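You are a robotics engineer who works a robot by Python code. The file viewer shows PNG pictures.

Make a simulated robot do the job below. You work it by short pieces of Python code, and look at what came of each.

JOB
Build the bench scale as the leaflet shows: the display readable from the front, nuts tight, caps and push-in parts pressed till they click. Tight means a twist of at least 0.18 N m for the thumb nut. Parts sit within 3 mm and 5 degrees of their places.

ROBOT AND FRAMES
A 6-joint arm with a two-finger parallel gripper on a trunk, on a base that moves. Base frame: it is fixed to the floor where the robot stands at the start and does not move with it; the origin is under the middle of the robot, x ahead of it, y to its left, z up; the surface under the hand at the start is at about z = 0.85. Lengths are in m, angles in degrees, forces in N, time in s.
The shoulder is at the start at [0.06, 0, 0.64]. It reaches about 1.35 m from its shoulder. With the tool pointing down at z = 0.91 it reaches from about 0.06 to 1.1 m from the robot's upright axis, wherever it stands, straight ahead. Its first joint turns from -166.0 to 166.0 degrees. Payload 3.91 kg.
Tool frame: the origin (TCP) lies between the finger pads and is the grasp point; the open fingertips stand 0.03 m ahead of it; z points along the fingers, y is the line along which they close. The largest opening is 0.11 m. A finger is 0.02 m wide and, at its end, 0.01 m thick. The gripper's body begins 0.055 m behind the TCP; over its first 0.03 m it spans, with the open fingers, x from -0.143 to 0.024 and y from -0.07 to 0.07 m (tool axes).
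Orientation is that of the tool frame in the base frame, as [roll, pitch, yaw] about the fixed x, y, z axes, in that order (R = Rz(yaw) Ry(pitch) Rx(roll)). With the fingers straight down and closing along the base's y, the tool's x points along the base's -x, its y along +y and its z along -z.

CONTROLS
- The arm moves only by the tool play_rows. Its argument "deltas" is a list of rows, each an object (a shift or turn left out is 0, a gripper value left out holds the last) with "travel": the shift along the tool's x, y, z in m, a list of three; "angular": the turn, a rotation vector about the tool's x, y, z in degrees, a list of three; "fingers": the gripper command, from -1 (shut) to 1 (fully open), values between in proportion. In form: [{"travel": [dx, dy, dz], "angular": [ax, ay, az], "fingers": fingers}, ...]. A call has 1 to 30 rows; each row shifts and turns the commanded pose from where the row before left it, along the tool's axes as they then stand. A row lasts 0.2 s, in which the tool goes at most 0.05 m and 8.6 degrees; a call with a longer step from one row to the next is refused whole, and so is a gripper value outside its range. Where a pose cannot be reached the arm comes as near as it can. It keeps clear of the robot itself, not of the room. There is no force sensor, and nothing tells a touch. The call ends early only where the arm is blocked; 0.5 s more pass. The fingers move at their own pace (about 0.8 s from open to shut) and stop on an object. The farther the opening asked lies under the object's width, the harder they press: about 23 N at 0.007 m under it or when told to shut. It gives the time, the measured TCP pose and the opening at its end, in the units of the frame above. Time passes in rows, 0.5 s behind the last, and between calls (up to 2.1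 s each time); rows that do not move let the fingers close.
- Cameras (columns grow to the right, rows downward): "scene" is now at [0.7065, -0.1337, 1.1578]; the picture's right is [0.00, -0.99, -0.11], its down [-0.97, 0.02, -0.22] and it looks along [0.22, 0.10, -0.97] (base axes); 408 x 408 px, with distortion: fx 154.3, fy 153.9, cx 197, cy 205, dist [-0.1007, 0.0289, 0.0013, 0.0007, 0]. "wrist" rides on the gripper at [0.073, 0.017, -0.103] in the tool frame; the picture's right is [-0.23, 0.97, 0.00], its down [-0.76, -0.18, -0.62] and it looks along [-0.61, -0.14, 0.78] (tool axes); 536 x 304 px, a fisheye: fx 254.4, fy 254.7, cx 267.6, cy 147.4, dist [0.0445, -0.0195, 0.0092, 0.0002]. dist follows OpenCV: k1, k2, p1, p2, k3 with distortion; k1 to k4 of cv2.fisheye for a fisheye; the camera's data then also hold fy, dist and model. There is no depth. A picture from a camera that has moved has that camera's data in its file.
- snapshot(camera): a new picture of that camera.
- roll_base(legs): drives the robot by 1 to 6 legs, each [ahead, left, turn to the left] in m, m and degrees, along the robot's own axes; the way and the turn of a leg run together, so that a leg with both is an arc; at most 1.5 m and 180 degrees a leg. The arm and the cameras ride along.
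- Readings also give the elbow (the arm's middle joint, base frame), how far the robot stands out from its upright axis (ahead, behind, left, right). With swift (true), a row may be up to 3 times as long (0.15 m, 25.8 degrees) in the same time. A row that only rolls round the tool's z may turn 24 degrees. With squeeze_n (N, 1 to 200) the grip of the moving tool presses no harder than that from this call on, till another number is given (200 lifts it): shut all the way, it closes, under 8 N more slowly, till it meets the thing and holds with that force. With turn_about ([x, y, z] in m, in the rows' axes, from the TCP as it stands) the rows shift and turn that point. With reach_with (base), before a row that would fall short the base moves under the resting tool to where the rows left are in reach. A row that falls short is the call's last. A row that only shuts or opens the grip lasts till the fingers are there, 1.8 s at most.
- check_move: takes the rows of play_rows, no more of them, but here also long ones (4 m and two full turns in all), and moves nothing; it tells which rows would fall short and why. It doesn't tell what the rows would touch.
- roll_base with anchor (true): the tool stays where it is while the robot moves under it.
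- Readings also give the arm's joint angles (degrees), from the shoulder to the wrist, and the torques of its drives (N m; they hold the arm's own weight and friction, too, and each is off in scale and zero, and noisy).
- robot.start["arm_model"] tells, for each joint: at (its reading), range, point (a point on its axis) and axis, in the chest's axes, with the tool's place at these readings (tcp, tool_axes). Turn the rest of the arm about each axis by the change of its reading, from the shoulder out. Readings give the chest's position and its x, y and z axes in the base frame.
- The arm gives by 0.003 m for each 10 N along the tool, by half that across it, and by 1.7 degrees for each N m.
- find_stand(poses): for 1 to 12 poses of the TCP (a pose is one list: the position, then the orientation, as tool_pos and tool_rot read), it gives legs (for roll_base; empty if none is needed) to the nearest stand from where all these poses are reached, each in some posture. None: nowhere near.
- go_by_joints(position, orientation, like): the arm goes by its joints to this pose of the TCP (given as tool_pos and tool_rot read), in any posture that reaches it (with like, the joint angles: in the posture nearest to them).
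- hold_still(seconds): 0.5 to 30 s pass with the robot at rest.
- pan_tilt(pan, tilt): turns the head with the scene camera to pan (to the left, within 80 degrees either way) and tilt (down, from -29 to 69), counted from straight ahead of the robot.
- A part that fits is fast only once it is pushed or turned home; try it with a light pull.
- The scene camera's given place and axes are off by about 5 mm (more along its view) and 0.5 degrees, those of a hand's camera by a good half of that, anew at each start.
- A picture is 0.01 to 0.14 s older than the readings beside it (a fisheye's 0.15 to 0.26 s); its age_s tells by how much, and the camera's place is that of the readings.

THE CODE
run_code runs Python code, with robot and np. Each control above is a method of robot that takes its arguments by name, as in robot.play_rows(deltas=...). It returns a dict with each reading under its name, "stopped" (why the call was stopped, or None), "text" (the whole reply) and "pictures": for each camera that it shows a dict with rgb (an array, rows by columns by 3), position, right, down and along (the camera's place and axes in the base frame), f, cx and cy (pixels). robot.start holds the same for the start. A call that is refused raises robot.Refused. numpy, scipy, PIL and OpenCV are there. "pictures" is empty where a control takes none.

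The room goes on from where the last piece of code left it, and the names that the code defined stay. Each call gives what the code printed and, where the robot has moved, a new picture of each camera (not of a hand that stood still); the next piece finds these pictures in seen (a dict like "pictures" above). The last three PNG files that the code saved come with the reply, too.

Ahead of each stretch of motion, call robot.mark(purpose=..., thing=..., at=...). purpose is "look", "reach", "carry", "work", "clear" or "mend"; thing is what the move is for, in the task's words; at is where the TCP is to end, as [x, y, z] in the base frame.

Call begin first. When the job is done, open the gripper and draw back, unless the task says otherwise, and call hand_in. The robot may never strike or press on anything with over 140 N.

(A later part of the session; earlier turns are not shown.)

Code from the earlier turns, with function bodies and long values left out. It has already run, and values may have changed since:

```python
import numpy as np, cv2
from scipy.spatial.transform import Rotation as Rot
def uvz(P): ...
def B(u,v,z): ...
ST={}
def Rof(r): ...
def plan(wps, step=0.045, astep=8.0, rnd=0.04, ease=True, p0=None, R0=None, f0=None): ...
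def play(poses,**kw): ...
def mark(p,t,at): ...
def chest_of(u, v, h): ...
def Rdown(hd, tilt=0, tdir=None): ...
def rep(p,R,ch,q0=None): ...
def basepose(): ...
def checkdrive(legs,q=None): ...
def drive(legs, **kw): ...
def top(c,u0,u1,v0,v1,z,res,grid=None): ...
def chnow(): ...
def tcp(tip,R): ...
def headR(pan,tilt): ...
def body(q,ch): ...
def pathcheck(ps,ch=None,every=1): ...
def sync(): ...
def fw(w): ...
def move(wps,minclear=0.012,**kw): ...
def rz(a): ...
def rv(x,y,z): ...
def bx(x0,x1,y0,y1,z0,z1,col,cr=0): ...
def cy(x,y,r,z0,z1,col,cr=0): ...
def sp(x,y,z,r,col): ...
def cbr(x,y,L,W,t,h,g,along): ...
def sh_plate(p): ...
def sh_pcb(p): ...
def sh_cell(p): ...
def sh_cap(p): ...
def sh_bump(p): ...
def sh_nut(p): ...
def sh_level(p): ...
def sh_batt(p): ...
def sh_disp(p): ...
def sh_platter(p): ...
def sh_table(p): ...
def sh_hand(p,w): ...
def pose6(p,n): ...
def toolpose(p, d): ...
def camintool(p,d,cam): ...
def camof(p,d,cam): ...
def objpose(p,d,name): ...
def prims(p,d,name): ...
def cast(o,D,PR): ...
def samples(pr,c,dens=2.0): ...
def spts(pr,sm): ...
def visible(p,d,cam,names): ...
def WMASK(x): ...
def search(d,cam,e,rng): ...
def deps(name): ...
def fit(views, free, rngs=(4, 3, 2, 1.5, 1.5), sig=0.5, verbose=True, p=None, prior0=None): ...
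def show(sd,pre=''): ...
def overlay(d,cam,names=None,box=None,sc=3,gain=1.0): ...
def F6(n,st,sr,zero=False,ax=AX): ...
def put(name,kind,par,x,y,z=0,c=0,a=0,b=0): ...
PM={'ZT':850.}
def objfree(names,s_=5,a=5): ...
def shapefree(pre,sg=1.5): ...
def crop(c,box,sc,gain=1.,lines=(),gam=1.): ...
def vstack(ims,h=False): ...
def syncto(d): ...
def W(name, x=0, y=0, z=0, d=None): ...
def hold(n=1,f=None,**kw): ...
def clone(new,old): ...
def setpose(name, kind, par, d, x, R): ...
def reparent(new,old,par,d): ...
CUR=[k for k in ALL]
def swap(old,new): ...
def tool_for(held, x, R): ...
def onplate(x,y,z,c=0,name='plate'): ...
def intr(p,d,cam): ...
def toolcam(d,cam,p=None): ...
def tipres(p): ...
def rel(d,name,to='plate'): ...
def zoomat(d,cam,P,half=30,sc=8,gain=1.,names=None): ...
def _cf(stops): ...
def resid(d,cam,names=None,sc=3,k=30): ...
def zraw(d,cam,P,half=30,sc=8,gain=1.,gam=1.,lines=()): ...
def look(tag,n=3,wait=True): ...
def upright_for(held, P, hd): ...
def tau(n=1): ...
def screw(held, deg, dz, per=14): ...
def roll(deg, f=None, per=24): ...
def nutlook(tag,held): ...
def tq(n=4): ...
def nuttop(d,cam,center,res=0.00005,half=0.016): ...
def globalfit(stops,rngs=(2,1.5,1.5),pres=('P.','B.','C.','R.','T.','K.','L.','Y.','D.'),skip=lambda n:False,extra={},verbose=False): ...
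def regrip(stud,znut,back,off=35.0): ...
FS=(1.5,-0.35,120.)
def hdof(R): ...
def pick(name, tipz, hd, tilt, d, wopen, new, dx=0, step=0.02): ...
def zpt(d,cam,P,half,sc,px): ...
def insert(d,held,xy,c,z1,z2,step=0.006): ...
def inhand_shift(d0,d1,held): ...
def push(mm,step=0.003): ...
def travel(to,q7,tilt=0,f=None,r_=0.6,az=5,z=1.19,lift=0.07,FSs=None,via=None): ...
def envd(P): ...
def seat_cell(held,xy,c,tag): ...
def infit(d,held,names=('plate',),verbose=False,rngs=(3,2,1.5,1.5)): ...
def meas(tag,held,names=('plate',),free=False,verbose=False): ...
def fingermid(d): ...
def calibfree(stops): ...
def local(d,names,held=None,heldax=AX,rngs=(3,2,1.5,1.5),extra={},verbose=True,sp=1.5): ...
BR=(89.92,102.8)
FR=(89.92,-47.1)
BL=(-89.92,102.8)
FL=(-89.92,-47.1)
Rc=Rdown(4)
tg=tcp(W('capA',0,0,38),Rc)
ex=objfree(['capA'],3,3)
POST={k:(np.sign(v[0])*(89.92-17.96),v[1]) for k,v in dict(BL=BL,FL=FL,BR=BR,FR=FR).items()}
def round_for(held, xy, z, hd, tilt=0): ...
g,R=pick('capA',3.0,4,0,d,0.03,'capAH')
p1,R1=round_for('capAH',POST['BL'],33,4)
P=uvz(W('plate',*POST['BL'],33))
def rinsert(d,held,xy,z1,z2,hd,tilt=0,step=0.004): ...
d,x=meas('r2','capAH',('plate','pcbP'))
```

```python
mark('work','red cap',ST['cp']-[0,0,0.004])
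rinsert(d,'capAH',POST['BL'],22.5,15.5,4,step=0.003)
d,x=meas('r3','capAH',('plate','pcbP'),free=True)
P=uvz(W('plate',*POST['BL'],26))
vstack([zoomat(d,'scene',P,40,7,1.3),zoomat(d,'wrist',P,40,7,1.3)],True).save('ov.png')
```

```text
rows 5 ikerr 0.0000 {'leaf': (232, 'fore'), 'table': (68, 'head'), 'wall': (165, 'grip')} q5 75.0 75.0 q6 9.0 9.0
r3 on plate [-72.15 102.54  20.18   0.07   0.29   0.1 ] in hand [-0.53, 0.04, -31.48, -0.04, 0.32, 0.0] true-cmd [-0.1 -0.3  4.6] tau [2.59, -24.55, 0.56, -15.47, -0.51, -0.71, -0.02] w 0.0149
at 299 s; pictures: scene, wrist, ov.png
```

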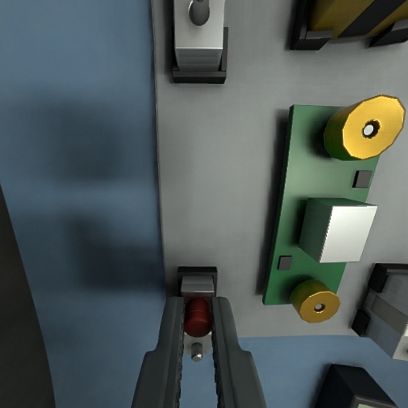

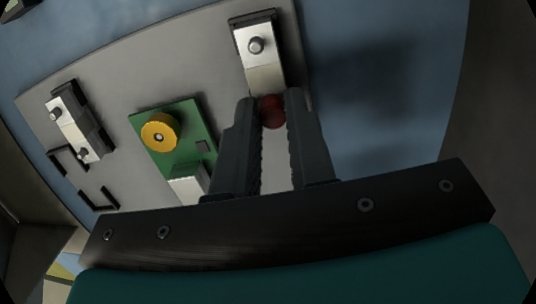

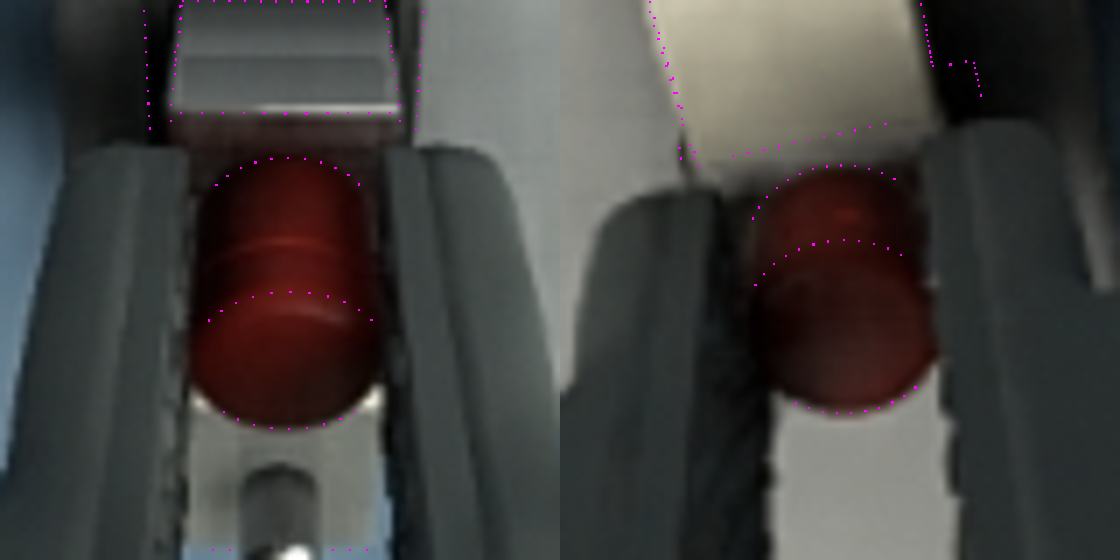

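```python
push(-6.2,0.0035); d,x=meas('r4','capAH',('plate','pcbP'),free=True)
ch=chnow()
for tl in(0,8,12,16):
    for hd in(0,15): R=Rdown(hd,tl); print(tl,hd,rep(tcp(W('capB',0,0,4),R),R,ch))
```

```text
r4 on plate [-72.17 102.57  20.2    0.05   0.49   0.09] in hand [-0.53, 0.03, -31.51, -0.03, 0.56, 0.0] true-cmd [-0.1 -0.3 -1.5] tau [1.98, -36.02, 0.57, -21.59, -0.48, -0.15, -0.01] w 0.0149
0 0 leaf 60 wrist table 10 upper wall 340 upper q2 37 q3 56 q6 -3
0 15 leaf 60 wrist table 10 upper wall 340 upper q2 37 q3 56 q6 -18
8 0 leaf 56 wrist table 34 upper wall 340 upper q2 33 q3 63 q6 -3
8 15 leaf 48 wrist table 33 upper wall 340 upper q2 33 q3 63 q6 -19
12 0 leaf 56 wrist table 45 upper wall 340 upper q2 31 q3 66 q6 -3
12 15 leaf 44 wrist table 43 upper wall 340 upper q2 32 q3 66 q6 -20
16 0 leaf 57 wrist table 55 upper wall 340 upper q2 29 q3 70 q6 -3
16 15 leaf 42 wrist table 53 upper wall 340 upper q2 30 q3 69 q6 -21
at 301 s; pictures: scene, wrist
```

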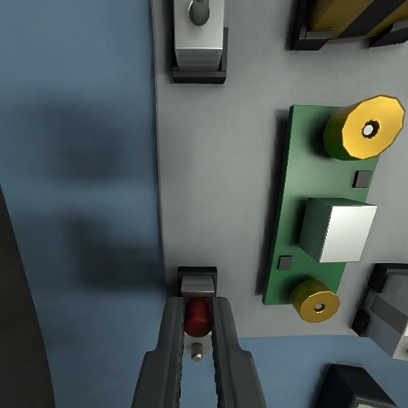

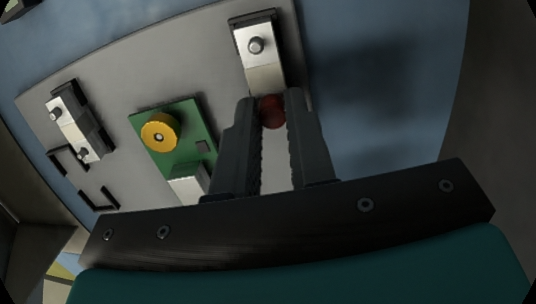

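```python
import inspect
print(CUR)
print(ST['cp'],uvz(ST['cp']))
```

```text
['plate', 'pcbP', 'capB', 'capC', 'capD', 'capAH', 'cellBR', 'platter', 'battP', 'level', 'nutBP', 'bumpC', 'bumpD', 'cellFR', 'nutAP', 'bumpA', 'bumpB', 'disp', 'cellBL', 'cellFL']
[0.9222 0.1218 0.9126] [0.7728 0.5178 0.9126]
at 301 s; pictures: none, as the robot has not moved
```

```python
ch=chnow()
for tilt in (0,5,8,12):
    R=Rdown(0,tilt); print(tilt,'pick',rep(tcp(W('capB',0,0,4),R),R,ch))
    R=Rdown(4,tilt); print(tilt,'place',rep(tcp(W('plate',*POST['FL'],20),R),R,ch))
print(uvz(W('capB',0,0,0)), ST['f'])
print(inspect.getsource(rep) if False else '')
```

```text
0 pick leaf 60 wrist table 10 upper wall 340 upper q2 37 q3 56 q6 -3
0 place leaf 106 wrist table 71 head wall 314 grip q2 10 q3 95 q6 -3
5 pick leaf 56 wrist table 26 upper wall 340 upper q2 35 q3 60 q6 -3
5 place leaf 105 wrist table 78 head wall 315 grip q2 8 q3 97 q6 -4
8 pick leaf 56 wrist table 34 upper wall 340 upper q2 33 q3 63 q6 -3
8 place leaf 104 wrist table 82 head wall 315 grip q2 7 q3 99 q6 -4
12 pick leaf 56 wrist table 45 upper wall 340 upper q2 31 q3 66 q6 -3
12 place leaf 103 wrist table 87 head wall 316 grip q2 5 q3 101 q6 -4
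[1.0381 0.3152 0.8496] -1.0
at 301 s; pictures: none, as the robot has not moved
```

```python
put('capBL','cap','plate',*POST['BL'],20.2); swap('capAH','capBL')
R=Rdown(0,8); g=tcp(W('capB',0,0,42),R)
mark('clear','red cap on the back-left post',ST['cp']+[0,0,0.05]); hold(1,fw(0.03))
mark('reach','second red cap',g)
move([(ST['cp']+[0,0,0.06],None,fw(0.03)),(g+[0,0,0.035],R,fw(0.04)),(g,R,fw(0.04))],rnd=0.03)
d=look('capB0'); local(d,['plate','pcbP','capB','platter','cellFR'],extra=objfree(['capB'],3,3),sp=2)
vstack([zoomat(d,c,uvz(W('capB',0,0,6)),30,8) for c in('scene','wrist')],True).save('a.png')
```

```text
rows 11 ikerr 0.0000 {'leaf': (51, 'grip'), 'table': (34, 'upper'), 'wall': (165, 'grip')} q5 78.0 82.0 q6 -3.0 9.0
t 304.4 stopped None uvz [1.0336 0.3135 0.9226] rot [-179.8, 8.1, 153.6] w 0.0397
  q [3.2, 32.9, 0.0, 59.9, 0.3, 78.7, -3.0] tau [-0.14, -55.99, 0.08, -21.39, 0.09, -0.13, 0.04] err mm [-1.1 -1.4  1.3] deg [-0.22 -0.   -0.13]
capB0 s plate n118 0.10 | capB0 s capB n48 0.14 | capB0 s platter n71 0.15 | capB0 w capB n61 0.12
capB0#.x 0.74±0.27, capB0#.y -0.62±0.14, capB0#.z 0.37±0.08, capB0#.a 0.22±0.05, capB0#.b -0.05±0.07, capB0#.c 0.10±0.04, capB0#.p -0.25±0.04, capB0#.t 0.13±0.05, capB.x 1038.45±0.21, capB.y 315.26±0.14
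at 305 s; pictures: scene, wrist, a.png
```

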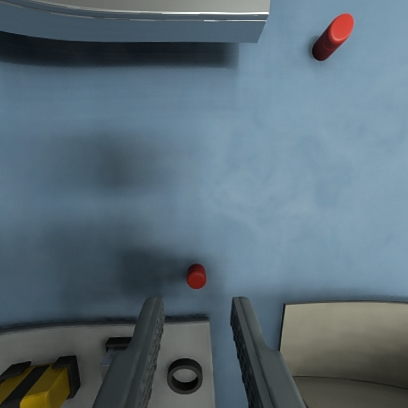

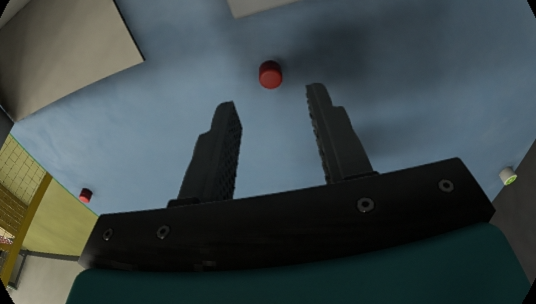

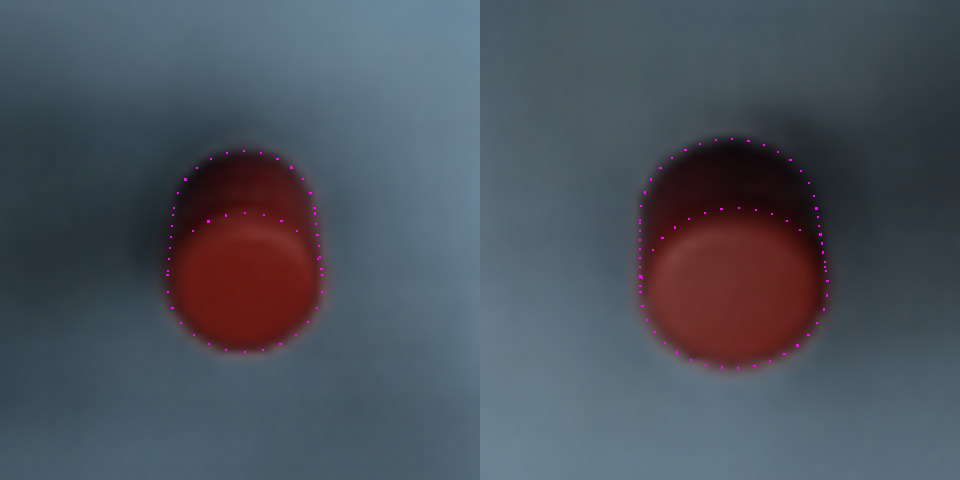

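```python
mark('reach','second red cap',tcp(W('capB',0,0,4.8),Rdown(0,8)))
g,R=pick('capB',4.8,0,8,d,0.035,'capBH'); PM['capBH.c']=0.
p,Rp=round_for('capBH',POST['FL'],33,4,8)
mark('carry','second red cap',p)
move([(g+[0,0,0.075],R),(p+[0,0,0.03],Rp),(p,Rp)],rnd=0.03)
d,x=meas('capB1','capBH',('plate','pcbP','cellFL'),free=True)
vstack([zoomat(d,c,uvz(W('plate',*POST['FL'],33)),40,6) for c in('scene','wrist')],True).save('a.png')
```

```text
rows 3 ikerr 0.0000 {'leaf': (53, 'wrist'), 'table': (34, 'upper'), 'wall': (341, 'upper')} q5 75.0 78.0 q6 -3.0 -3.0
t 306.0 stopped None uvz [1.0345 0.3145 0.8827] rot [-179.9, 8.0, 153.6] w 0.0346
  q [3.1, 32.9, 0.0, 64.0, 0.3, 74.7, -3.0] tau [1.03, -56.98, 0.69, -21.65, 0.16, -0.23, 0.01] err mm [-0.1 -0.8 -1.4] deg [-0.09  0.04 -0.11]
gripped 0.0148 [-0.7, -0.0, -34.8, -0.0, 8.0, -0.0]
rows 9 ikerr 0.0000 {'leaf': (45, 'grip'), 'table': (34, 'upper'), 'wall': (315, 'grip')} q5 68.0 82.0 q6 -4.0 -3.0
t 309.1 stopped None uvz [0.7771 0.3704 0.9277] rot [-179.7, 7.8, 157.5] w 0.0147
  q [-0.3, 6.5, 0.0, 97.8, 0.2, 67.7, -3.3] tau [0.85, -30.62, 0.31, -20.86, 0.04, -0.26, -0.01] err mm [-0.3  2.8  0.8] deg [-0.2   0.3  -0.24]
capB1 on plate [-72.89 -45.97  34.16  -0.11   0.23  -0.34] in hand [0.07, 0.03, -34.07, -0.03, 8.09, 0.0] true-cmd [-1.6  1.1  0.4] tau [0.59, -30.74, 0.28, -21.17, 0.01, -0.18, 0.0] w 0.0147
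at 310 s; pictures: scene, wrist, a.png
```

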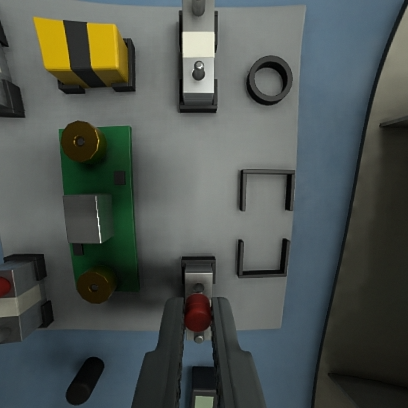

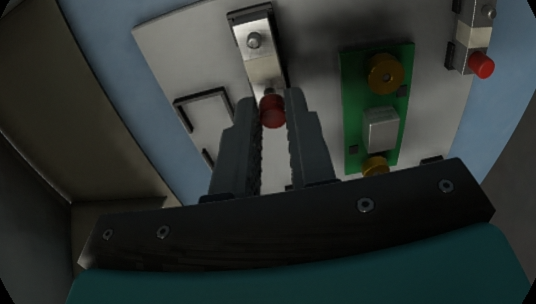

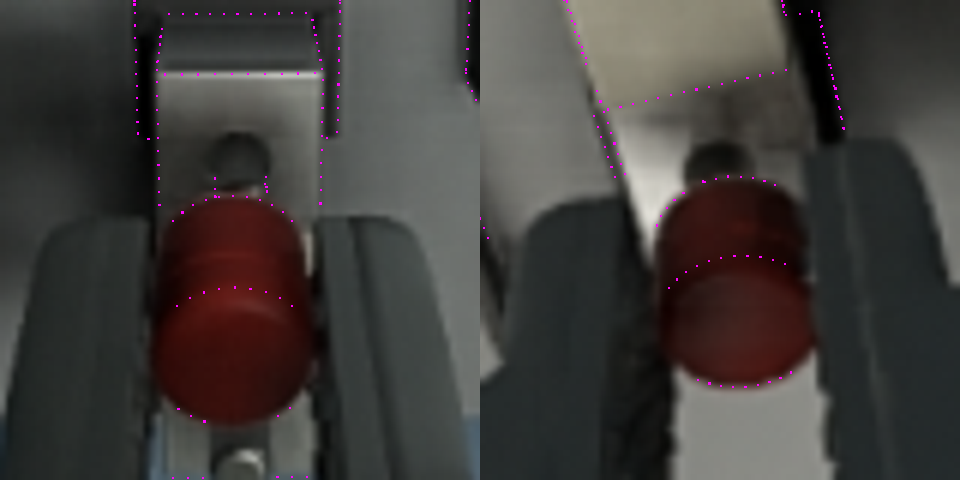

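```python
mark('carry','second red cap',round_for('capBH',POST['FL'],22.5,4,8)[0])
rinsert(d,'capBH',POST['FL'],31,22.5,4,8)
d,x=meas('capB2','capBH',('plate','pcbP','cellFL'),free=True)
vstack([zoomat(d,c,uvz(W('plate',*POST['FL'],28)),40,6) for c in('scene','wrist')],True).save('a.png')
```

```text
rows 5 ikerr 0.0000 {'leaf': (102, 'grip'), 'table': (88, 'head'), 'wall': (315, 'grip')} q5 66.0 67.0 q6 -4.0 -4.0
capB2 on plate [-71.44 -47.31  22.1   -0.15  -0.1    0.25] in hand [0.11, 0.08, -34.06, -0.08, 8.07, 0.0] true-cmd [ 0.4 -0.2 -0.4] tau [0.51, -29.71, 0.19, -22.01, 0.04, -0.74, 0.01] w 0.0147
at 312 s; pictures: scene, wrist, a.png
```

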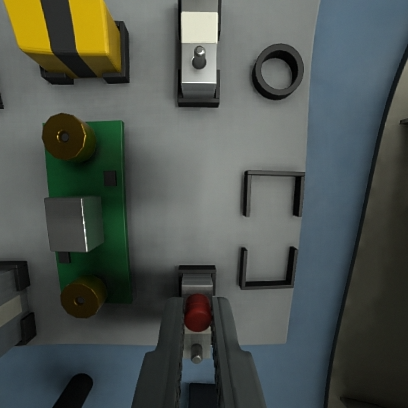

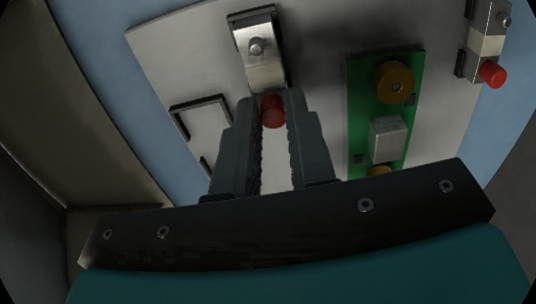

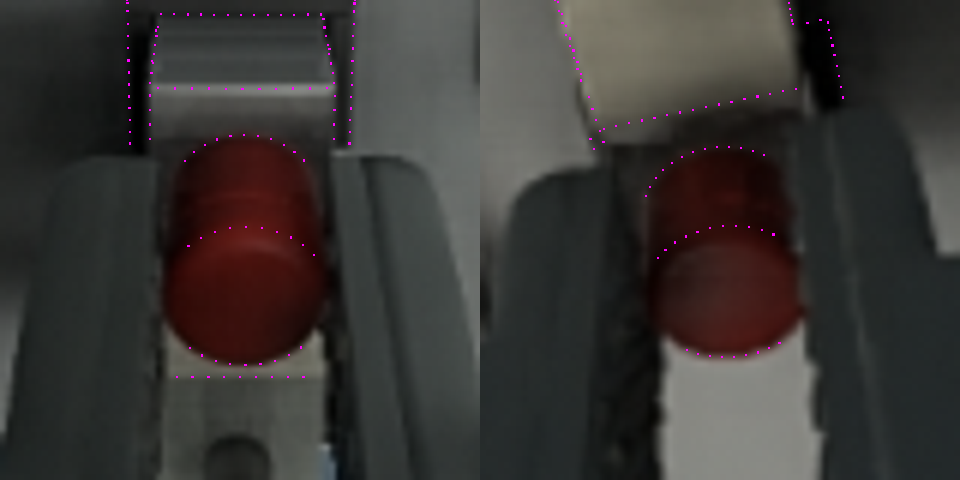

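```python
mark('work','second red cap',round_for('capBH',POST['FL'],20,4,8)[0])
syncto(d); p2,R2=round_for('capBH',POST['FL'],15.5,4,8); play(plan([(p2,R2)],step=0.003,ease=False))
d,x=meas('capB3','capBH',('plate','pcbP','cellFL'),free=True)
vstack([zoomat(d,c,uvz(W('plate',*POST['FL'],28)),40,6) for c in('scene','wrist')],True).save('a.png')
```

```text
capB3 on plate [-71.96 -47.22  20.09  -0.08  -0.2    0.3 ] in hand [0.12, 0.07, -34.11, -0.07, 8.23, 0.0] true-cmd [-0.2 -0.1  4.6] tau [0.83, -24.11, 0.53, -16.17, 0.16, -0.2, 0.06] w 0.0147
at 313 s; pictures: scene, wrist, a.png
```

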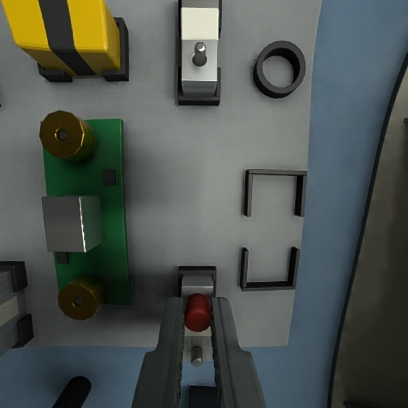

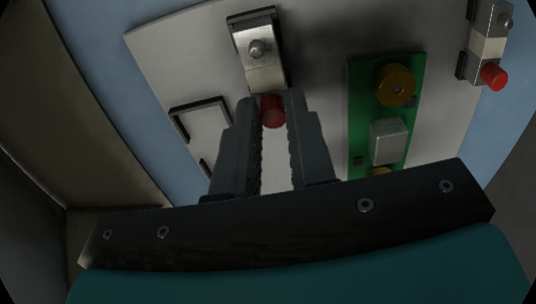

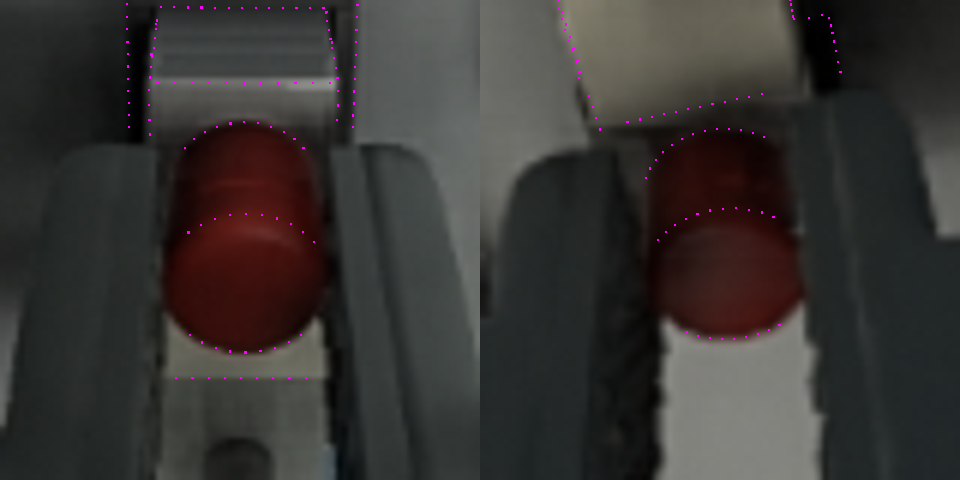

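```python
push(-6.2)
d,x=meas('capB4','capBH',('plate','pcbP','cellFL'),free=True)
```

```text
capB4 on plate [-71.92 -47.25  20.13  -0.05   0.1   -0.17] in hand [0.12, 0.06, -34.12, -0.06, 8.29, 0.0] true-cmd [-0.  -0.1 -1.5] tau [0.63, -32.91, 0.27, -22.25, -0.1, -0.27, 0.04] w 0.0147
at 314 s; pictures: scene, wrist
```

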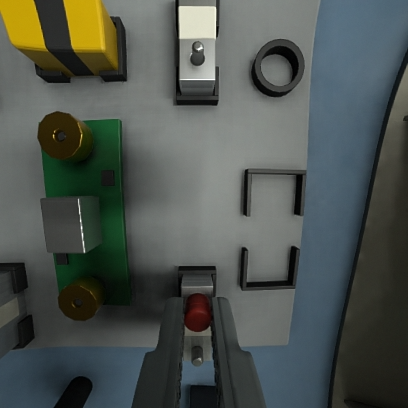

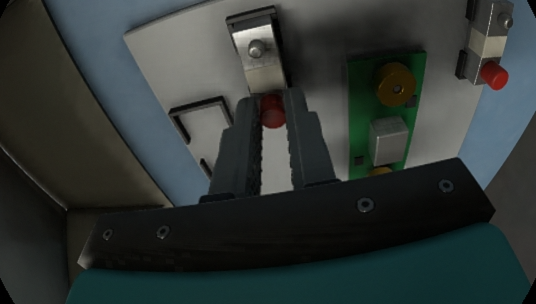

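```python
chF=chest_of(*FS)
def q0F(hd): return [0,20,0,80,0,80,((120-hd+180)%360)-180]
for nm,P in (('capC',W('capC',0,0,4.8)),('capD',W('capD',0,0,4.8)),('postFR',W('plate',*POST['FR'],25)),('postBR',W('plate',*POST['BR'],25)),('bumpC',W('bumpC',0,0,6)),('bumpD',W('bumpD',0,0,6)),('pinFR',W('plate',110,-47.1,26)),('pinBR',W('plate',110,102.8,26))):
    for hd in (94,120,150,184):
        for tilt in (0,10):
            R=Rdown(hd,tilt); print(nm,hd,tilt,rep(tcp(P,R),R,chF,q0F(hd)))
```

```text
capC 94 0 leaf 150 grip table 46 head wall 418 head q2 0 q3 110 q6 21
capC 94 10 leaf 150 grip table 59 head wall 434 head q2 -3 q3 114 q6 24
capC 120 0 leaf 147 grip table 46 head wall 429 head q2 0 q3 110 q6 -4
capC 120 10 leaf 157 grip table 59 head wall 443 head q2 -4 q3 114 q6 -5
capC 150 0 leaf 135 head table 46 head wall 459 head q2 0 q3 110 q6 -34
capC 150 10 leaf 148 head table 59 head wall 468 head q2 -3 q3 114 q6 -39
capC 184 0 leaf 105 head table 46 head wall 467 grip q2 0 q3 110 q6 -68
capC 184 10 leaf 131 head table 59 head wall 465 grip q2 -1 q3 112 q6 -76
capD 94 0 leaf 58 grip table 46 head wall 587 head q2 -9 q3 119 q6 39
capD 94 10 leaf 65 grip table 59 head wall 603 head q2 -11 q3 122 q6 46
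capD 120 0 leaf 47 head table 46 head wall 598 head q2 -9 q3 119 q6 13
capD 120 10 leaf 55 head table 59 head wall 612 head q2 -12 q3 122 q6 16
capD 150 0 leaf 16 head table 46 head wall 628 head q2 -9 q3 119 q6 -16
capD 150 10 leaf 32 head table 59 head wall 637 head q2 -12 q3 122 q6 -19
capD 184 0 leaf 24 head table 46 head wall 636 grip q2 -9 q3 119 q6 -50
capD 184 10 leaf 39 head table 59 head wall 634 grip q2 -11 q3 121 q6 -57
postFR 94 0 leaf 16 fore table 76 head wall 255 head q2 28 q3 69 q6 34
postFR 94 10 leaf 1 fore table 89 head wall 271 head q2 24 q3 75 q6 37
postFR 120 0 leaf 16 fore table 76 head wall 266 head q2 28 q3 69 q6 8
postFR 120 10 leaf 11 fore table 89 head wall 279 head q2 23 q3 76 q6 9
postFR 150 0 leaf 16 fore table 76 head wall 296 head q2 28 q3 69 q6 -21
postFR 150 10 leaf 26 fore table 89 head wall 305 head q2 24 q3 75 q6 -23
postFR 184 0 leaf 16 fore table 76 head wall 304 grip q2 28 q3 69 q6 -55
postFR 184 10 leaf 39 fore table 89 head wall 302 grip q2 25 q3 73 q6 -59
postBR 94 0 leaf 60 elbow table 22 upper wall 105 head q2 45 q3 39 q6 29
postBR 94 10 leaf 49 fore table 61 upper wall 121 head q2 39 q3 50 q6 31
postBR 120 0 leaf 60 elbow table 22 upper wall 116 head q2 45 q3 39 q6 3
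postBR 120 10 leaf 62 fore table 64 upper wall 130 head q2 38 q3 51 q6 3
postBR 150 0 leaf 60 elbow table 22 upper wall 147 head q2 45 q3 39 q6 -26
postBR 150 10 leaf 76 fore table 58 upper wall 155 head q2 39 q3 50 q6 -27
postBR 184 0 leaf 60 elbow table 22 upper wall 155 grip q2 45 q3 39 q6 -60
postBR 184 10 leaf 87 elbow table 40 upper wall 153 grip q2 42 q3 46 q6 -62
bumpC 94 0 leaf 344 elbow table 47 head wall 117 head q2 23 q3 78 q6 4
bumpC 94 10 leaf 343 fore table 60 head wall 132 head q2 19 q3 85 q6 4
bumpC 120 0 leaf 344 elbow table 47 head wall 127 head q2 23 q3 78 q6 -21
bumpC 120 10 leaf 356 fore table 60 head wall 141 head q2 20 q3 84 q6 -24
bumpC 150 0 leaf 344 elbow table 47 head wall 158 head q2 23 q3 78 q6 -51
bumpC 150 10 leaf 367 elbow table 60 head wall 166 head q2 21 q3 82 q6 -56
bumpC 184 0 leaf 344 elbow table 47 head wall 166 grip q2 23 q3 78 q6 -85
bumpC 184 10 leaf 366 elbow table 60 head wall 164 grip q2 23 q3 79 q6 -90
bumpD 94 0 leaf 155 grip table 47 head wall 562 head q2 -13 q3 122 q6 28
bumpD 94 10 leaf 157 grip table 60 head wall 577 head q2 -16 q3 125 q6 32
bumpD 120 0 leaf 149 head table 47 head wall 572 head q2 -13 q3 122 q6 2
bumpD 120 10 leaf 157 head table 60 head wall 586 head q2 -17 q3 126 q6 2
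bumpD 150 0 leaf 117 head table 47 head wall 603 head q2 -13 q3 122 q6 -27
bumpD 150 10 leaf 131 head table 60 head wall 611 head q2 -16 q3 125 q6 -32
bumpD 184 0 leaf 108 head table 47 head wall 611 grip q2 -13 q3 122 q6 -61
bumpD 184 10 leaf 124 head table 60 head wall 609 grip q2 -15 q3 124 q6 -70
pinFR 94 0 leaf 39 fore table 77 head wall 252 head q2 25 q3 72 q6 32
pinFR 94 10 leaf 21 fore table 90 head wall 268 head q2 22 q3 78 q6 35
pinFR 120 0 leaf 39 fore table 77 head wall 263 head q2 25 q3 72 q6 6
pinFR 120 10 leaf 33 fore table 90 head wall 277 head q2 21 q3 79 q6 7
pinFR 150 0 leaf 39 fore table 77 head wall 293 head q2 25 q3 72 q6 -23
pinFR 150 10 leaf 50 fore table 90 head wall 302 head q2 21 q3 78 q6 -25
pinFR 184 0 leaf 39 fore table 77 head wall 302 grip q2 25 q3 72 q6 -57
pinFR 184 10 leaf 64 fore table 90 head wall 300 grip q2 23 q3 76 q6 -61
pinBR 94 0 leaf 85 elbow table 38 upper wall 103 head q2 42 q3 45 q6 27
pinBR 94 10 leaf 74 fore table 73 upper wall 118 head q2 36 q3 54 q6 29
pinBR 120 0 leaf 85 elbow table 38 upper wall 113 head q2 42 q3 45 q6 1
pinBR 120 10 leaf 86 fore table 75 upper wall 127 head q2 36 q3 56 q6 1
pinBR 150 0 leaf 85 elbow table 38 upper wall 144 head q2 42 q3 45 q6 -28
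pinBR 150 10 leaf 101 fore table 69 upper wall 152 head q2 37 q3 54 q6 -29
pinBR 184 0 leaf 85 elbow table 38 upper wall 152 grip q2 42 q3 45 q6 -62
pinBR 184 10 leaf 111 fore table 52 upper wall 150 grip q2 39 q3 50 q6 -64
at 314 s; pictures: none, as the robot has not moved
```

```python
put('capFL','cap','plate',*POST['FL'],20.1); swap('capBH','capFL')
mark('clear','red cap on the front-left post',ST['cp']+[0,0,0.07]); hold(1,fw(0.03))
R=Rdown(184,10); g=tcp(W('capC',0,0,42),R)
mark('reach','third red cap',g)
r=travel('F',-59,tilt=10,f=fw(0.04))
print(uvz(ST['cp']))
```

```text
rows 9 ikerr 0.0000 {'leaf': (91, 'grip'), 'table': (112, 'head'), 'wall': (237, 'head')} q5 69.0 97.0 q6 -60.0 -4.0
end [  1.5001  -0.35   120.    ] base-table 0.033 base-wall 0.107 min v -0.52 {'leaf': (np.float64(0.107), 'head'), 'table': (np.float64(0.229), 'upper'), 'wall': (np.float64(0.236), 'head')}
[[0.62, 0.42], [0.6, 0.36], [0.59, 0.31], [0.58, 0.26], [0.58, 0.21], [0.57, 0.16], [0.57, 0.16], [0.57, 0.16], [0.56, 0.16], [0.56, 0.16], [0.56, 0.16], [0.67, 0.1], [0.79, 0.07], [0.92, 0.07], [1.04, 0.09], [1.16, 0.13]]
base [  1.508   -0.3359 120.4   ] None cut short: leg 3
[1.1651 0.1533 1.1899]
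at 328 s; pictures: scene, wrist
```

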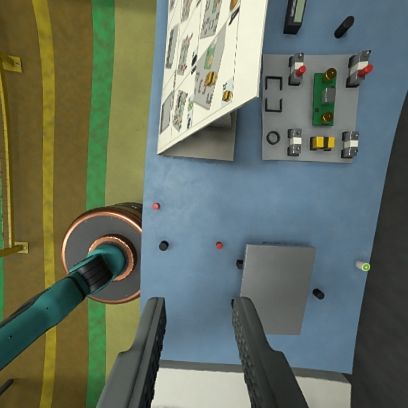

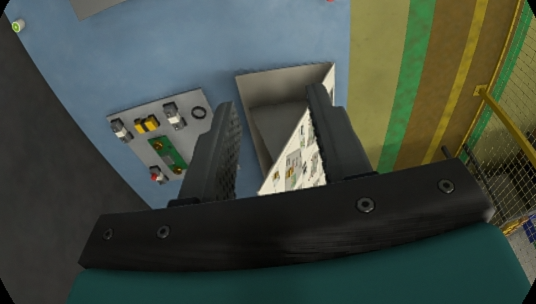

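```python
move([(g+[0,0,0.06],R,fw(0.04)),(g,R,fw(0.04))],rnd=0.04)
d=look('capC0'); local(d,['plate','pcbP','capC','capD','bumpD','platter','cellFR'],extra=objfree(['capC'],3,3),sp=3,rngs=(5,3,2,1.5,1.5))
vstack([zoomat(d,c,uvz(W('capC',0,0,6)),30,8) for c in('scene','wrist')],True).save('a.png')
overlay(d,'scene',None,None,2).save('b.png')
```

```text
rows 8 ikerr 0.0000 {'leaf': (86, 'head'), 'table': (96, 'head'), 'wall': (465, 'grip')} q5 70.0 95.0 q6 -74.0 -62.0
t 330.6 stopped None uvz [1.2288 0.2139 0.9225] rot [-179.9, 10.1, -22.5] w 0.0396
  q [7.1, -4.2, 0.0, 110.5, 10.1, 70.4, -73.7] tau [0.28, -19.81, 0.48, -21.23, 0.38, 0.04, 0.04] err mm [-0.4 -1.6  1.4] deg [ 0.13  0.05 -0.22]
capC0 s capC n48 0.17 | capC0 s capD n13 0.14 | capC0 s bumpD n42 0.08 | capC0 s platter n60 0.23 | capC0 w capC n67 0.13 | capC0 w capD n32 0.29 | capC0 w bumpD n64 0.09 | capC0 w platter n90 0.30
capC0#.x -0.52±0.11, capC0#.y 0.54±0.10, capC0#.z -0.83±0.08, capC0#.a 0.00±0.03, capC0#.b 0.05±0.07, capC0#.c -0.11±0.02, capC0#.p 0.06±0.02, capC0#.t -0.01±0.03, capC.x 1223.48±0.10, capC.y 215.11±0.10
at 331 s; pictures: scene, wrist, a.png, b.png
```

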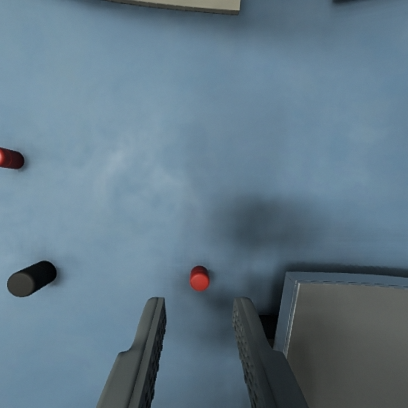

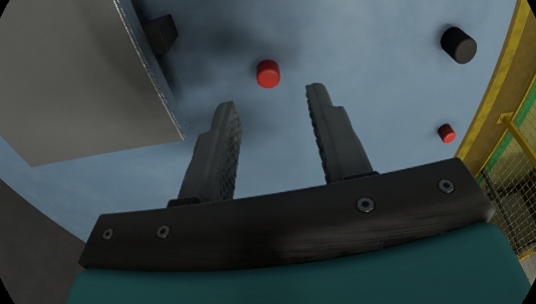

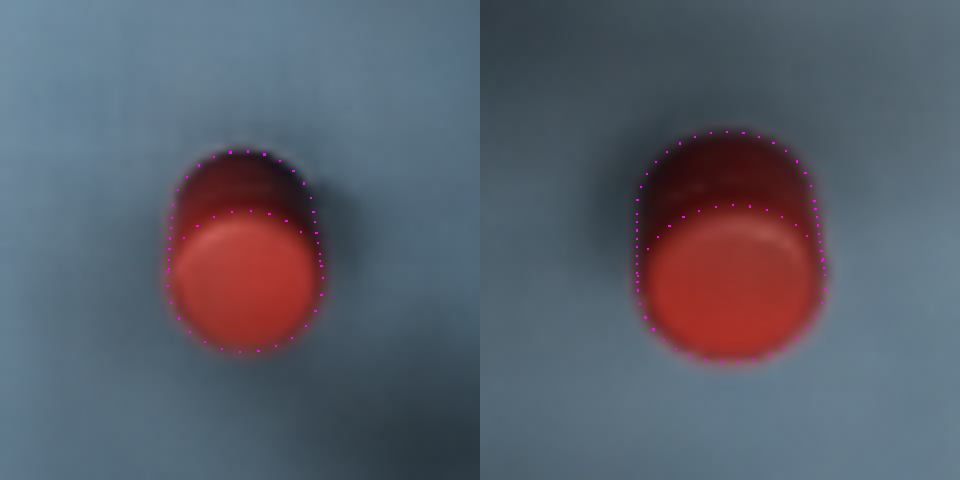

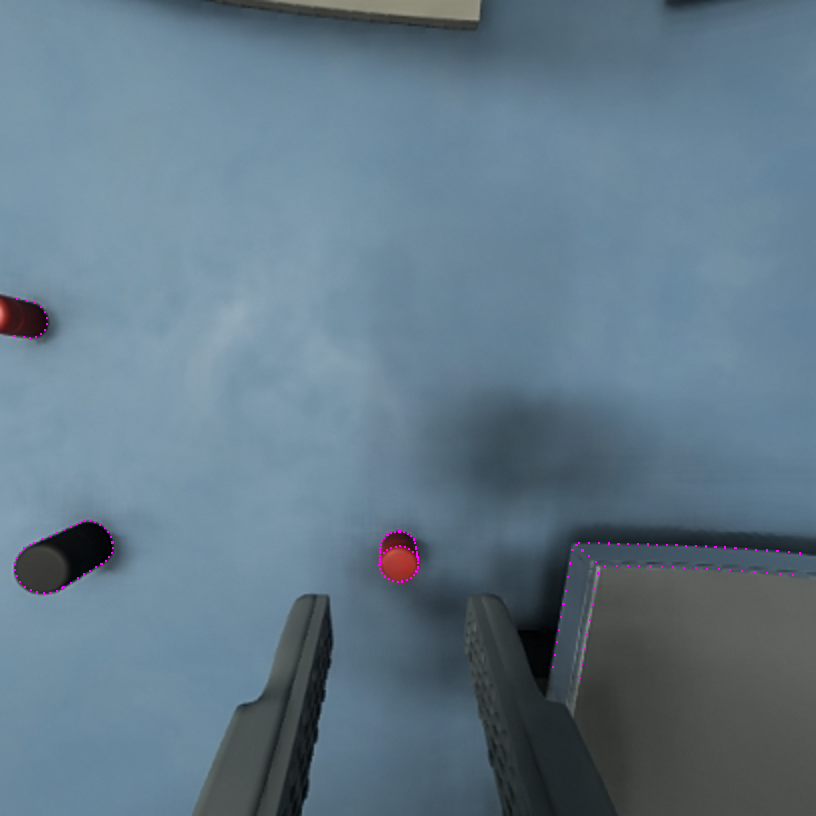

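```python
mark('reach','third red cap',tcp(W('capC',0,0,5.2),Rdown(184,10)))
g,R=pick('capC',5.2,184,10,d,0.033,'capCH'); PM['capCH.c']=0.
p,Rp=round_for('capCH',POST['BR'],33,184,10)
mark('carry','third red cap',p)
move([(g+[0,0,0.08],R),(B(1.13,0.38,0.975),R),(p+[0,0,0.035],Rp),(p,Rp)],rnd=0.04)
d,x=meas('capC1','capCH',('plate','pcbP','cellBR','battP'),free=True)
vstack([zoomat(d,c,uvz(W('plate',*POST['BR'],33)),40,6) for c in('scene','wrist')],True).save('a.png')
```

```text
rows 3 ikerr 0.0000 {'leaf': (126, 'head'), 'table': (60, 'head'), 'wall': (465, 'grip')} q5 66.0 69.0 q6 -75.0 -74.0
t 332.2 stopped None uvz [1.2281 0.2161 0.8832] rot [179.8, 10.0, -22.1] w 0.0329
  q [7.2, -3.1, 0.0, 113.4, 10.4, 66.6, -75.0] tau [1.08, -20.41, 0.46, -20.78, 0.41, 0.11, -0.02] err mm [-0.3  0.8 -1.1] deg [-0.18  0.07  0.23]
gripped 0.0147 [-0.9, -0.0, -35.1, -0.0, 10.0, 176.0]
rows 14 ikerr 0.0000 {'leaf': (94, 'elbow'), 'table': (33, 'upper'), 'wall': (153, 'grip')} q5 69.0 90.0 q6 -74.0 -61.0
t 336.7 stopped None uvz [0.9182 0.5278 0.9245] rot [179.8, 10.0, -22.1] w 0.0147
  q [-2.5, 40.1, 0.0, 47.3, 8.8, 87.5, -61.5] tau [1.66, -60.28, 0.59, -20.62, 0.33, -0.1, 0.04] err mm [-2.8  0.8 -2.6] deg [-0.18  0.07  0.23]
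capC1 on plate [  69.97  102.92   31.28   -0.05    0.09 -179.75] in hand [-0.79, -0.02, -34.19, -0.0, 9.89, 0.0] true-cmd [-2.1  0.  -2.7] tau [0.66, -61.02, 0.51, -21.48, 0.37, -0.06, 0.01] w 0.0147
at 337 s; pictures: scene, wrist, a.png
```

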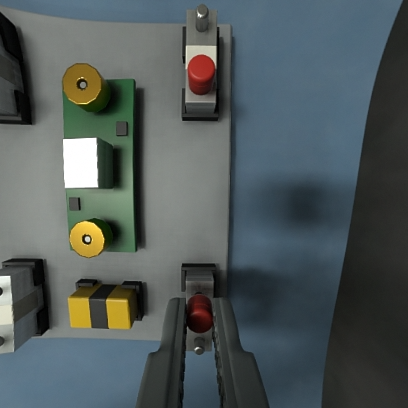

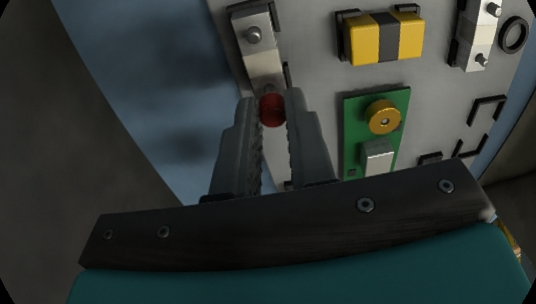

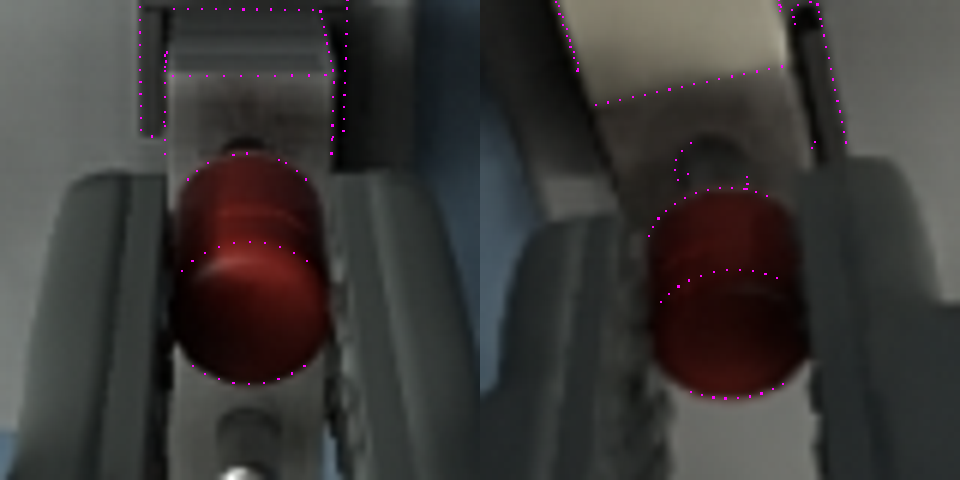

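```python
mark('carry','third red cap',round_for('capCH',POST['BR'],22.5,184,10)[0])
rinsert(d,'capCH',POST['BR'],31,23,184,10)
d,x=meas('capC2','capCH',('plate','pcbP','cellBR','battP'),free=True)
vstack([zoomat(d,c,uvz(W('plate',*POST['BR'],28)),40,6) for c in('scene','wrist')],True).save('a.png')
```

```text
rows 5 ikerr 0.0000 {'leaf': (93, 'fore'), 'table': (36, 'upper'), 'wall': (153, 'grip')} q5 86.0 87.0 q6 -62.0 -61.0
capC2 on plate [  72.38  102.2    23.64    0.03    0.35 -179.75] in hand [-0.75, -0.02, -34.23, 0.03, 9.7, 0.0] true-cmd [ 0.6 -0.6  0.7] tau [1.07, -61.35, 0.37, -20.6, 0.33, 0.5, 0.05] w 0.0147
at 339 s; pictures: scene, wrist, a.png
```

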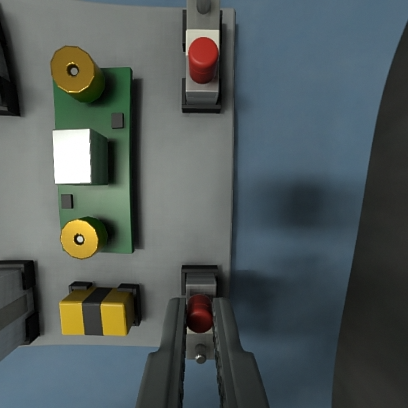

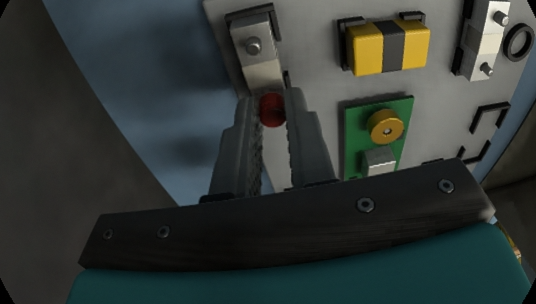

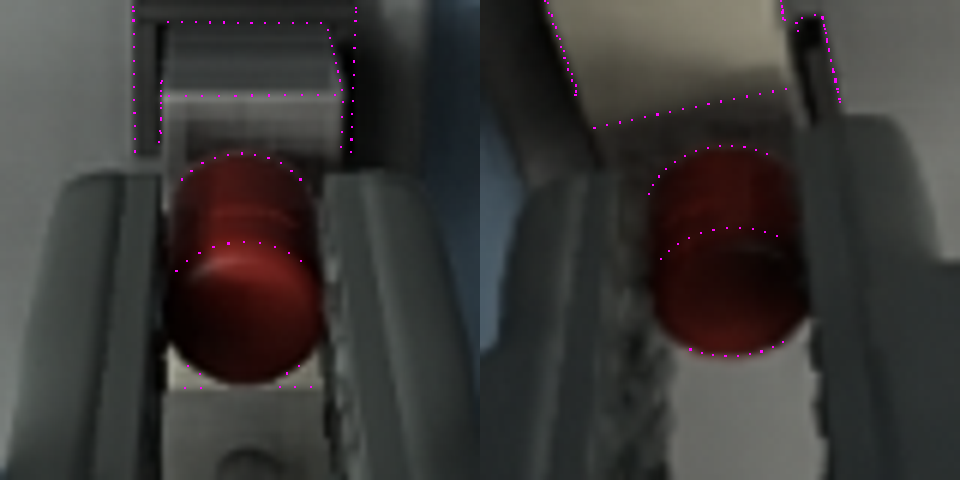

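```python
mark('work','third red cap',round_for('capCH',POST['BR'],20,184,10)[0])
syncto(d); p2,R2=round_for('capCH',POST['BR'],15.5,184,10); play(plan([(p2,R2)],step=0.003,ease=False))
d,x=meas('capC3','capCH',('plate','pcbP','cellBR','battP'),free=True)
```

```text
capC3 on plate [ 71.99 102.75  20.13   0.23   0.06 179.68] in hand [-0.76, -0.02, -34.21, -0.0, 9.76, 0.0] true-cmd [ 0.1 -0.2  4.6] tau [1.12, -52.04, 0.67, -14.65, -0.14, 1.31, -0.04] w 0.0147
at 340 s; pictures: scene, wrist
```

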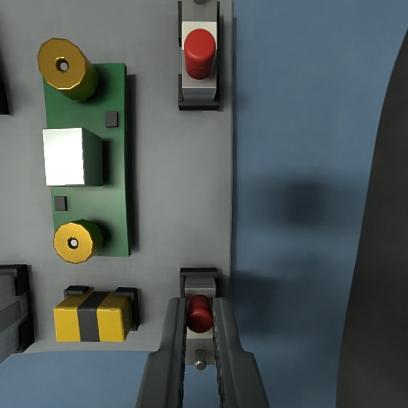

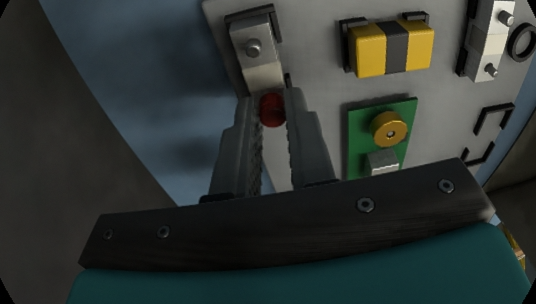

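```python
push(-6.2)
d,x=meas('capC4','capCH',('plate','pcbP','cellBR','battP'),free=True)
```

```text
capC4 on plate [ 72.04 102.83  20.15   0.06  -0.31 179.74] in hand [-0.64, -0.0, -34.29, -0.02, 9.82, 0.0] true-cmd [ 0.1  0.  -1.5] tau [0.75, -64.67, 0.1, -23.07, 0.43, 0.01, -0.05] w 0.0147
at 342 s; pictures: scene, wrist
```

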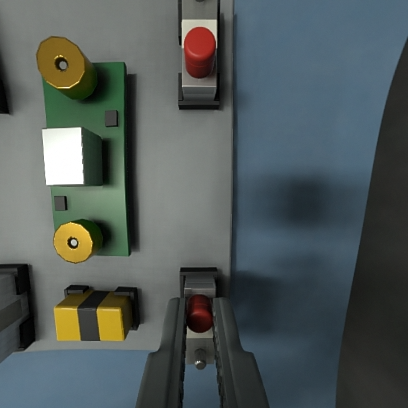

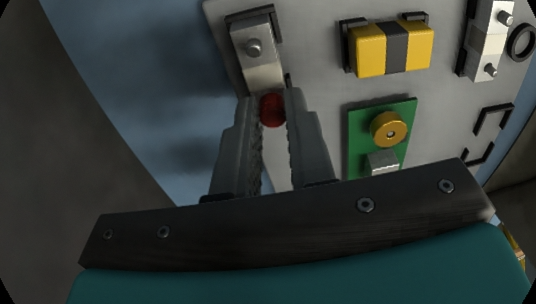

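```python
put('capBR','cap','plate',*POST['BR'],20.1); swap('capCH','capBR')
R=Rdown(110,10); g=tcp(W('capD',0,0,42),R)
mark('clear','red cap on the back-right post',ST['cp']+[0,0,0.05]); hold(1,fw(0.03))
mark('reach','fourth red cap',g)
move([(ST['cp']+[0,0,0.06],None,fw(0.03)),(B(1.13,0.33,0.99),Rdown(150,10),fw(0.04)),(g+[0,0,0.04],R,fw(0.04)),(g,R,fw(0.04))],rnd=0.04)
d=look('capD0'); local(d,['plate','pcbP','capD','bumpD','platter','cellFR'],extra=objfree(['capD'],3,3),sp=2,rngs=(4,3,2,1.5,1.5))
vstack([zoomat(d,c,uvz(W('capD',0,0,6)),30,8) for c in('scene','wrist')],True).save('a.png')
```

```text
rows 16 ikerr 0.0000 {'leaf': (53, 'head'), 'table': (33, 'upper'), 'wall': (153, 'grip')} q5 66.0 91.0 q6 -61.0 31.0
t 346.2 stopped None uvz [1.1321 0.0397 0.9246] rot [-179.6, 9.7, -96.4] w 0.0398
  q [-18.8, -14.1, 0.0, 119.3, -5.5, 66.4, 31.0] tau [1.2, -9.67, 0.13, -20.88, -0.07, -0.2, 0.02] err mm [-3.5  0.   3.5] deg [-0.34 -0.36 -0.17]
capD0 s capD n43 0.07 | capD0 s bumpD n46 0.08 | capD0 w capD n62 0.08 | capD0 w bumpD n66 0.09 | capD0 w platter n24 0.25
capD0#.x 1.72±0.19, capD0#.y -0.03±0.30, capD0#.z -0.72±0.30, capD0#.a -0.06±0.10, capD0#.b 0.13±0.07, capD0#.c 0.01±0.10, capD0#.p -0.01±0.03, capD0#.t 0.04±0.08, capD.x 1133.20±0.20, capD.y 46.24±0.22
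at 347 s; pictures: scene, wrist, a.png
```

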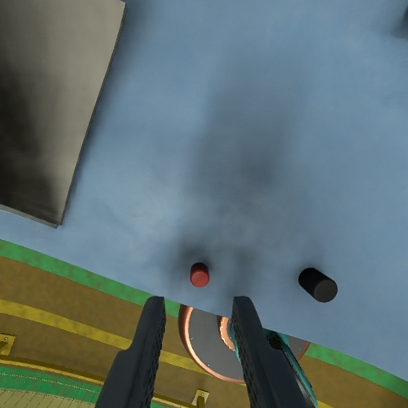

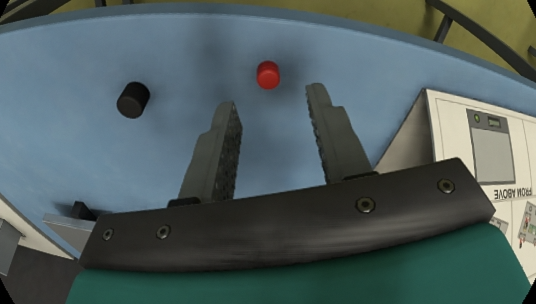

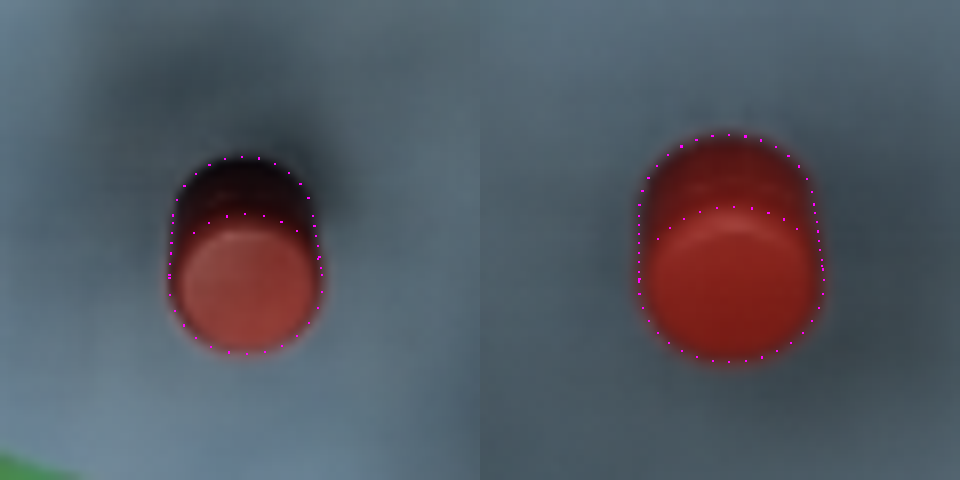

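```python
mark('reach','fourth red cap',tcp(W('capD',0,0,5.2),Rdown(110,10)))
g,R=pick('capD',5.2,110,10,d,0.033,'capDH'); PM['capDH.c']=0.
p,Rp=round_for('capDH',POST['FR'],34,184,10)
mark('carry','fourth red cap',p)
move([(g+[0,0,0.07],R),(B(1.14,0.31,0.965),Rdown(150,10)),(p+[0,0,0.035],Rp),(p,Rp)],rnd=0.04)
d,x=meas('capD1','capDH',('plate','pcbP','cellFR','battP'),free=True)
vstack([zoomat(d,c,uvz(W('plate',*POST['FR'],33)),40,6) for c in('scene','wrist')],True).save('a.png')
```

```text
rows 3 ikerr 0.0000 {'leaf': (65, 'head'), 'table': (60, 'head'), 'wall': (607, 'head')} q5 61.0 65.0 q6 31.0 31.0
t 348.0 stopped None uvz [1.1355 0.0415 0.8821] rot [179.9, 10.1, -96.4] w 0.0328
  q [-18.4, -13.3, 0.0, 123.0, -5.4, 61.3, 31.1] tau [0.49, -10.1, 1.17, -20.43, -0.12, -0.25, 0.05] err mm [ 0.5 -0.1 -2.2] deg [ 0.11  0.09 -0.08]
gripped 0.0148 [-0.9, 0.0, -35.1, 0.0, 10.0, -110.0]
rows 14 ikerr 0.0000 {'leaf': (47, 'fore'), 'table': (86, 'head'), 'wall': (302, 'grip')} q5 64.0 79.0 q6 -58.0 30.0
t 351.9 stopped None uvz [0.9322 0.3784 0.9284] rot [-179.9, 10.1, -22.3] w 0.0148
  q [-7.2, 24.0, 0.0, 73.7, 8.6, 76.4, -58.0] tau [0.84, -47.89, 0.61, -21.63, 0.35, -0.03, -0.02] err mm [ 0.4 -0.6  0.3] deg [ 0.13  0.06 -0.02]
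capD1 on plate [ 73.22 -46.72  34.37   0.1    0.31 179.86] in hand [-0.92, -0.02, -34.08, -0.01, 9.79, 0.0] true-cmd [ 1.1  0.4 -0.7] tau [1.25, -47.66, 0.74, -21.3, 0.38, 0.01, 0.0] w 0.0148
at 352 s; pictures: scene, wrist, a.png
```

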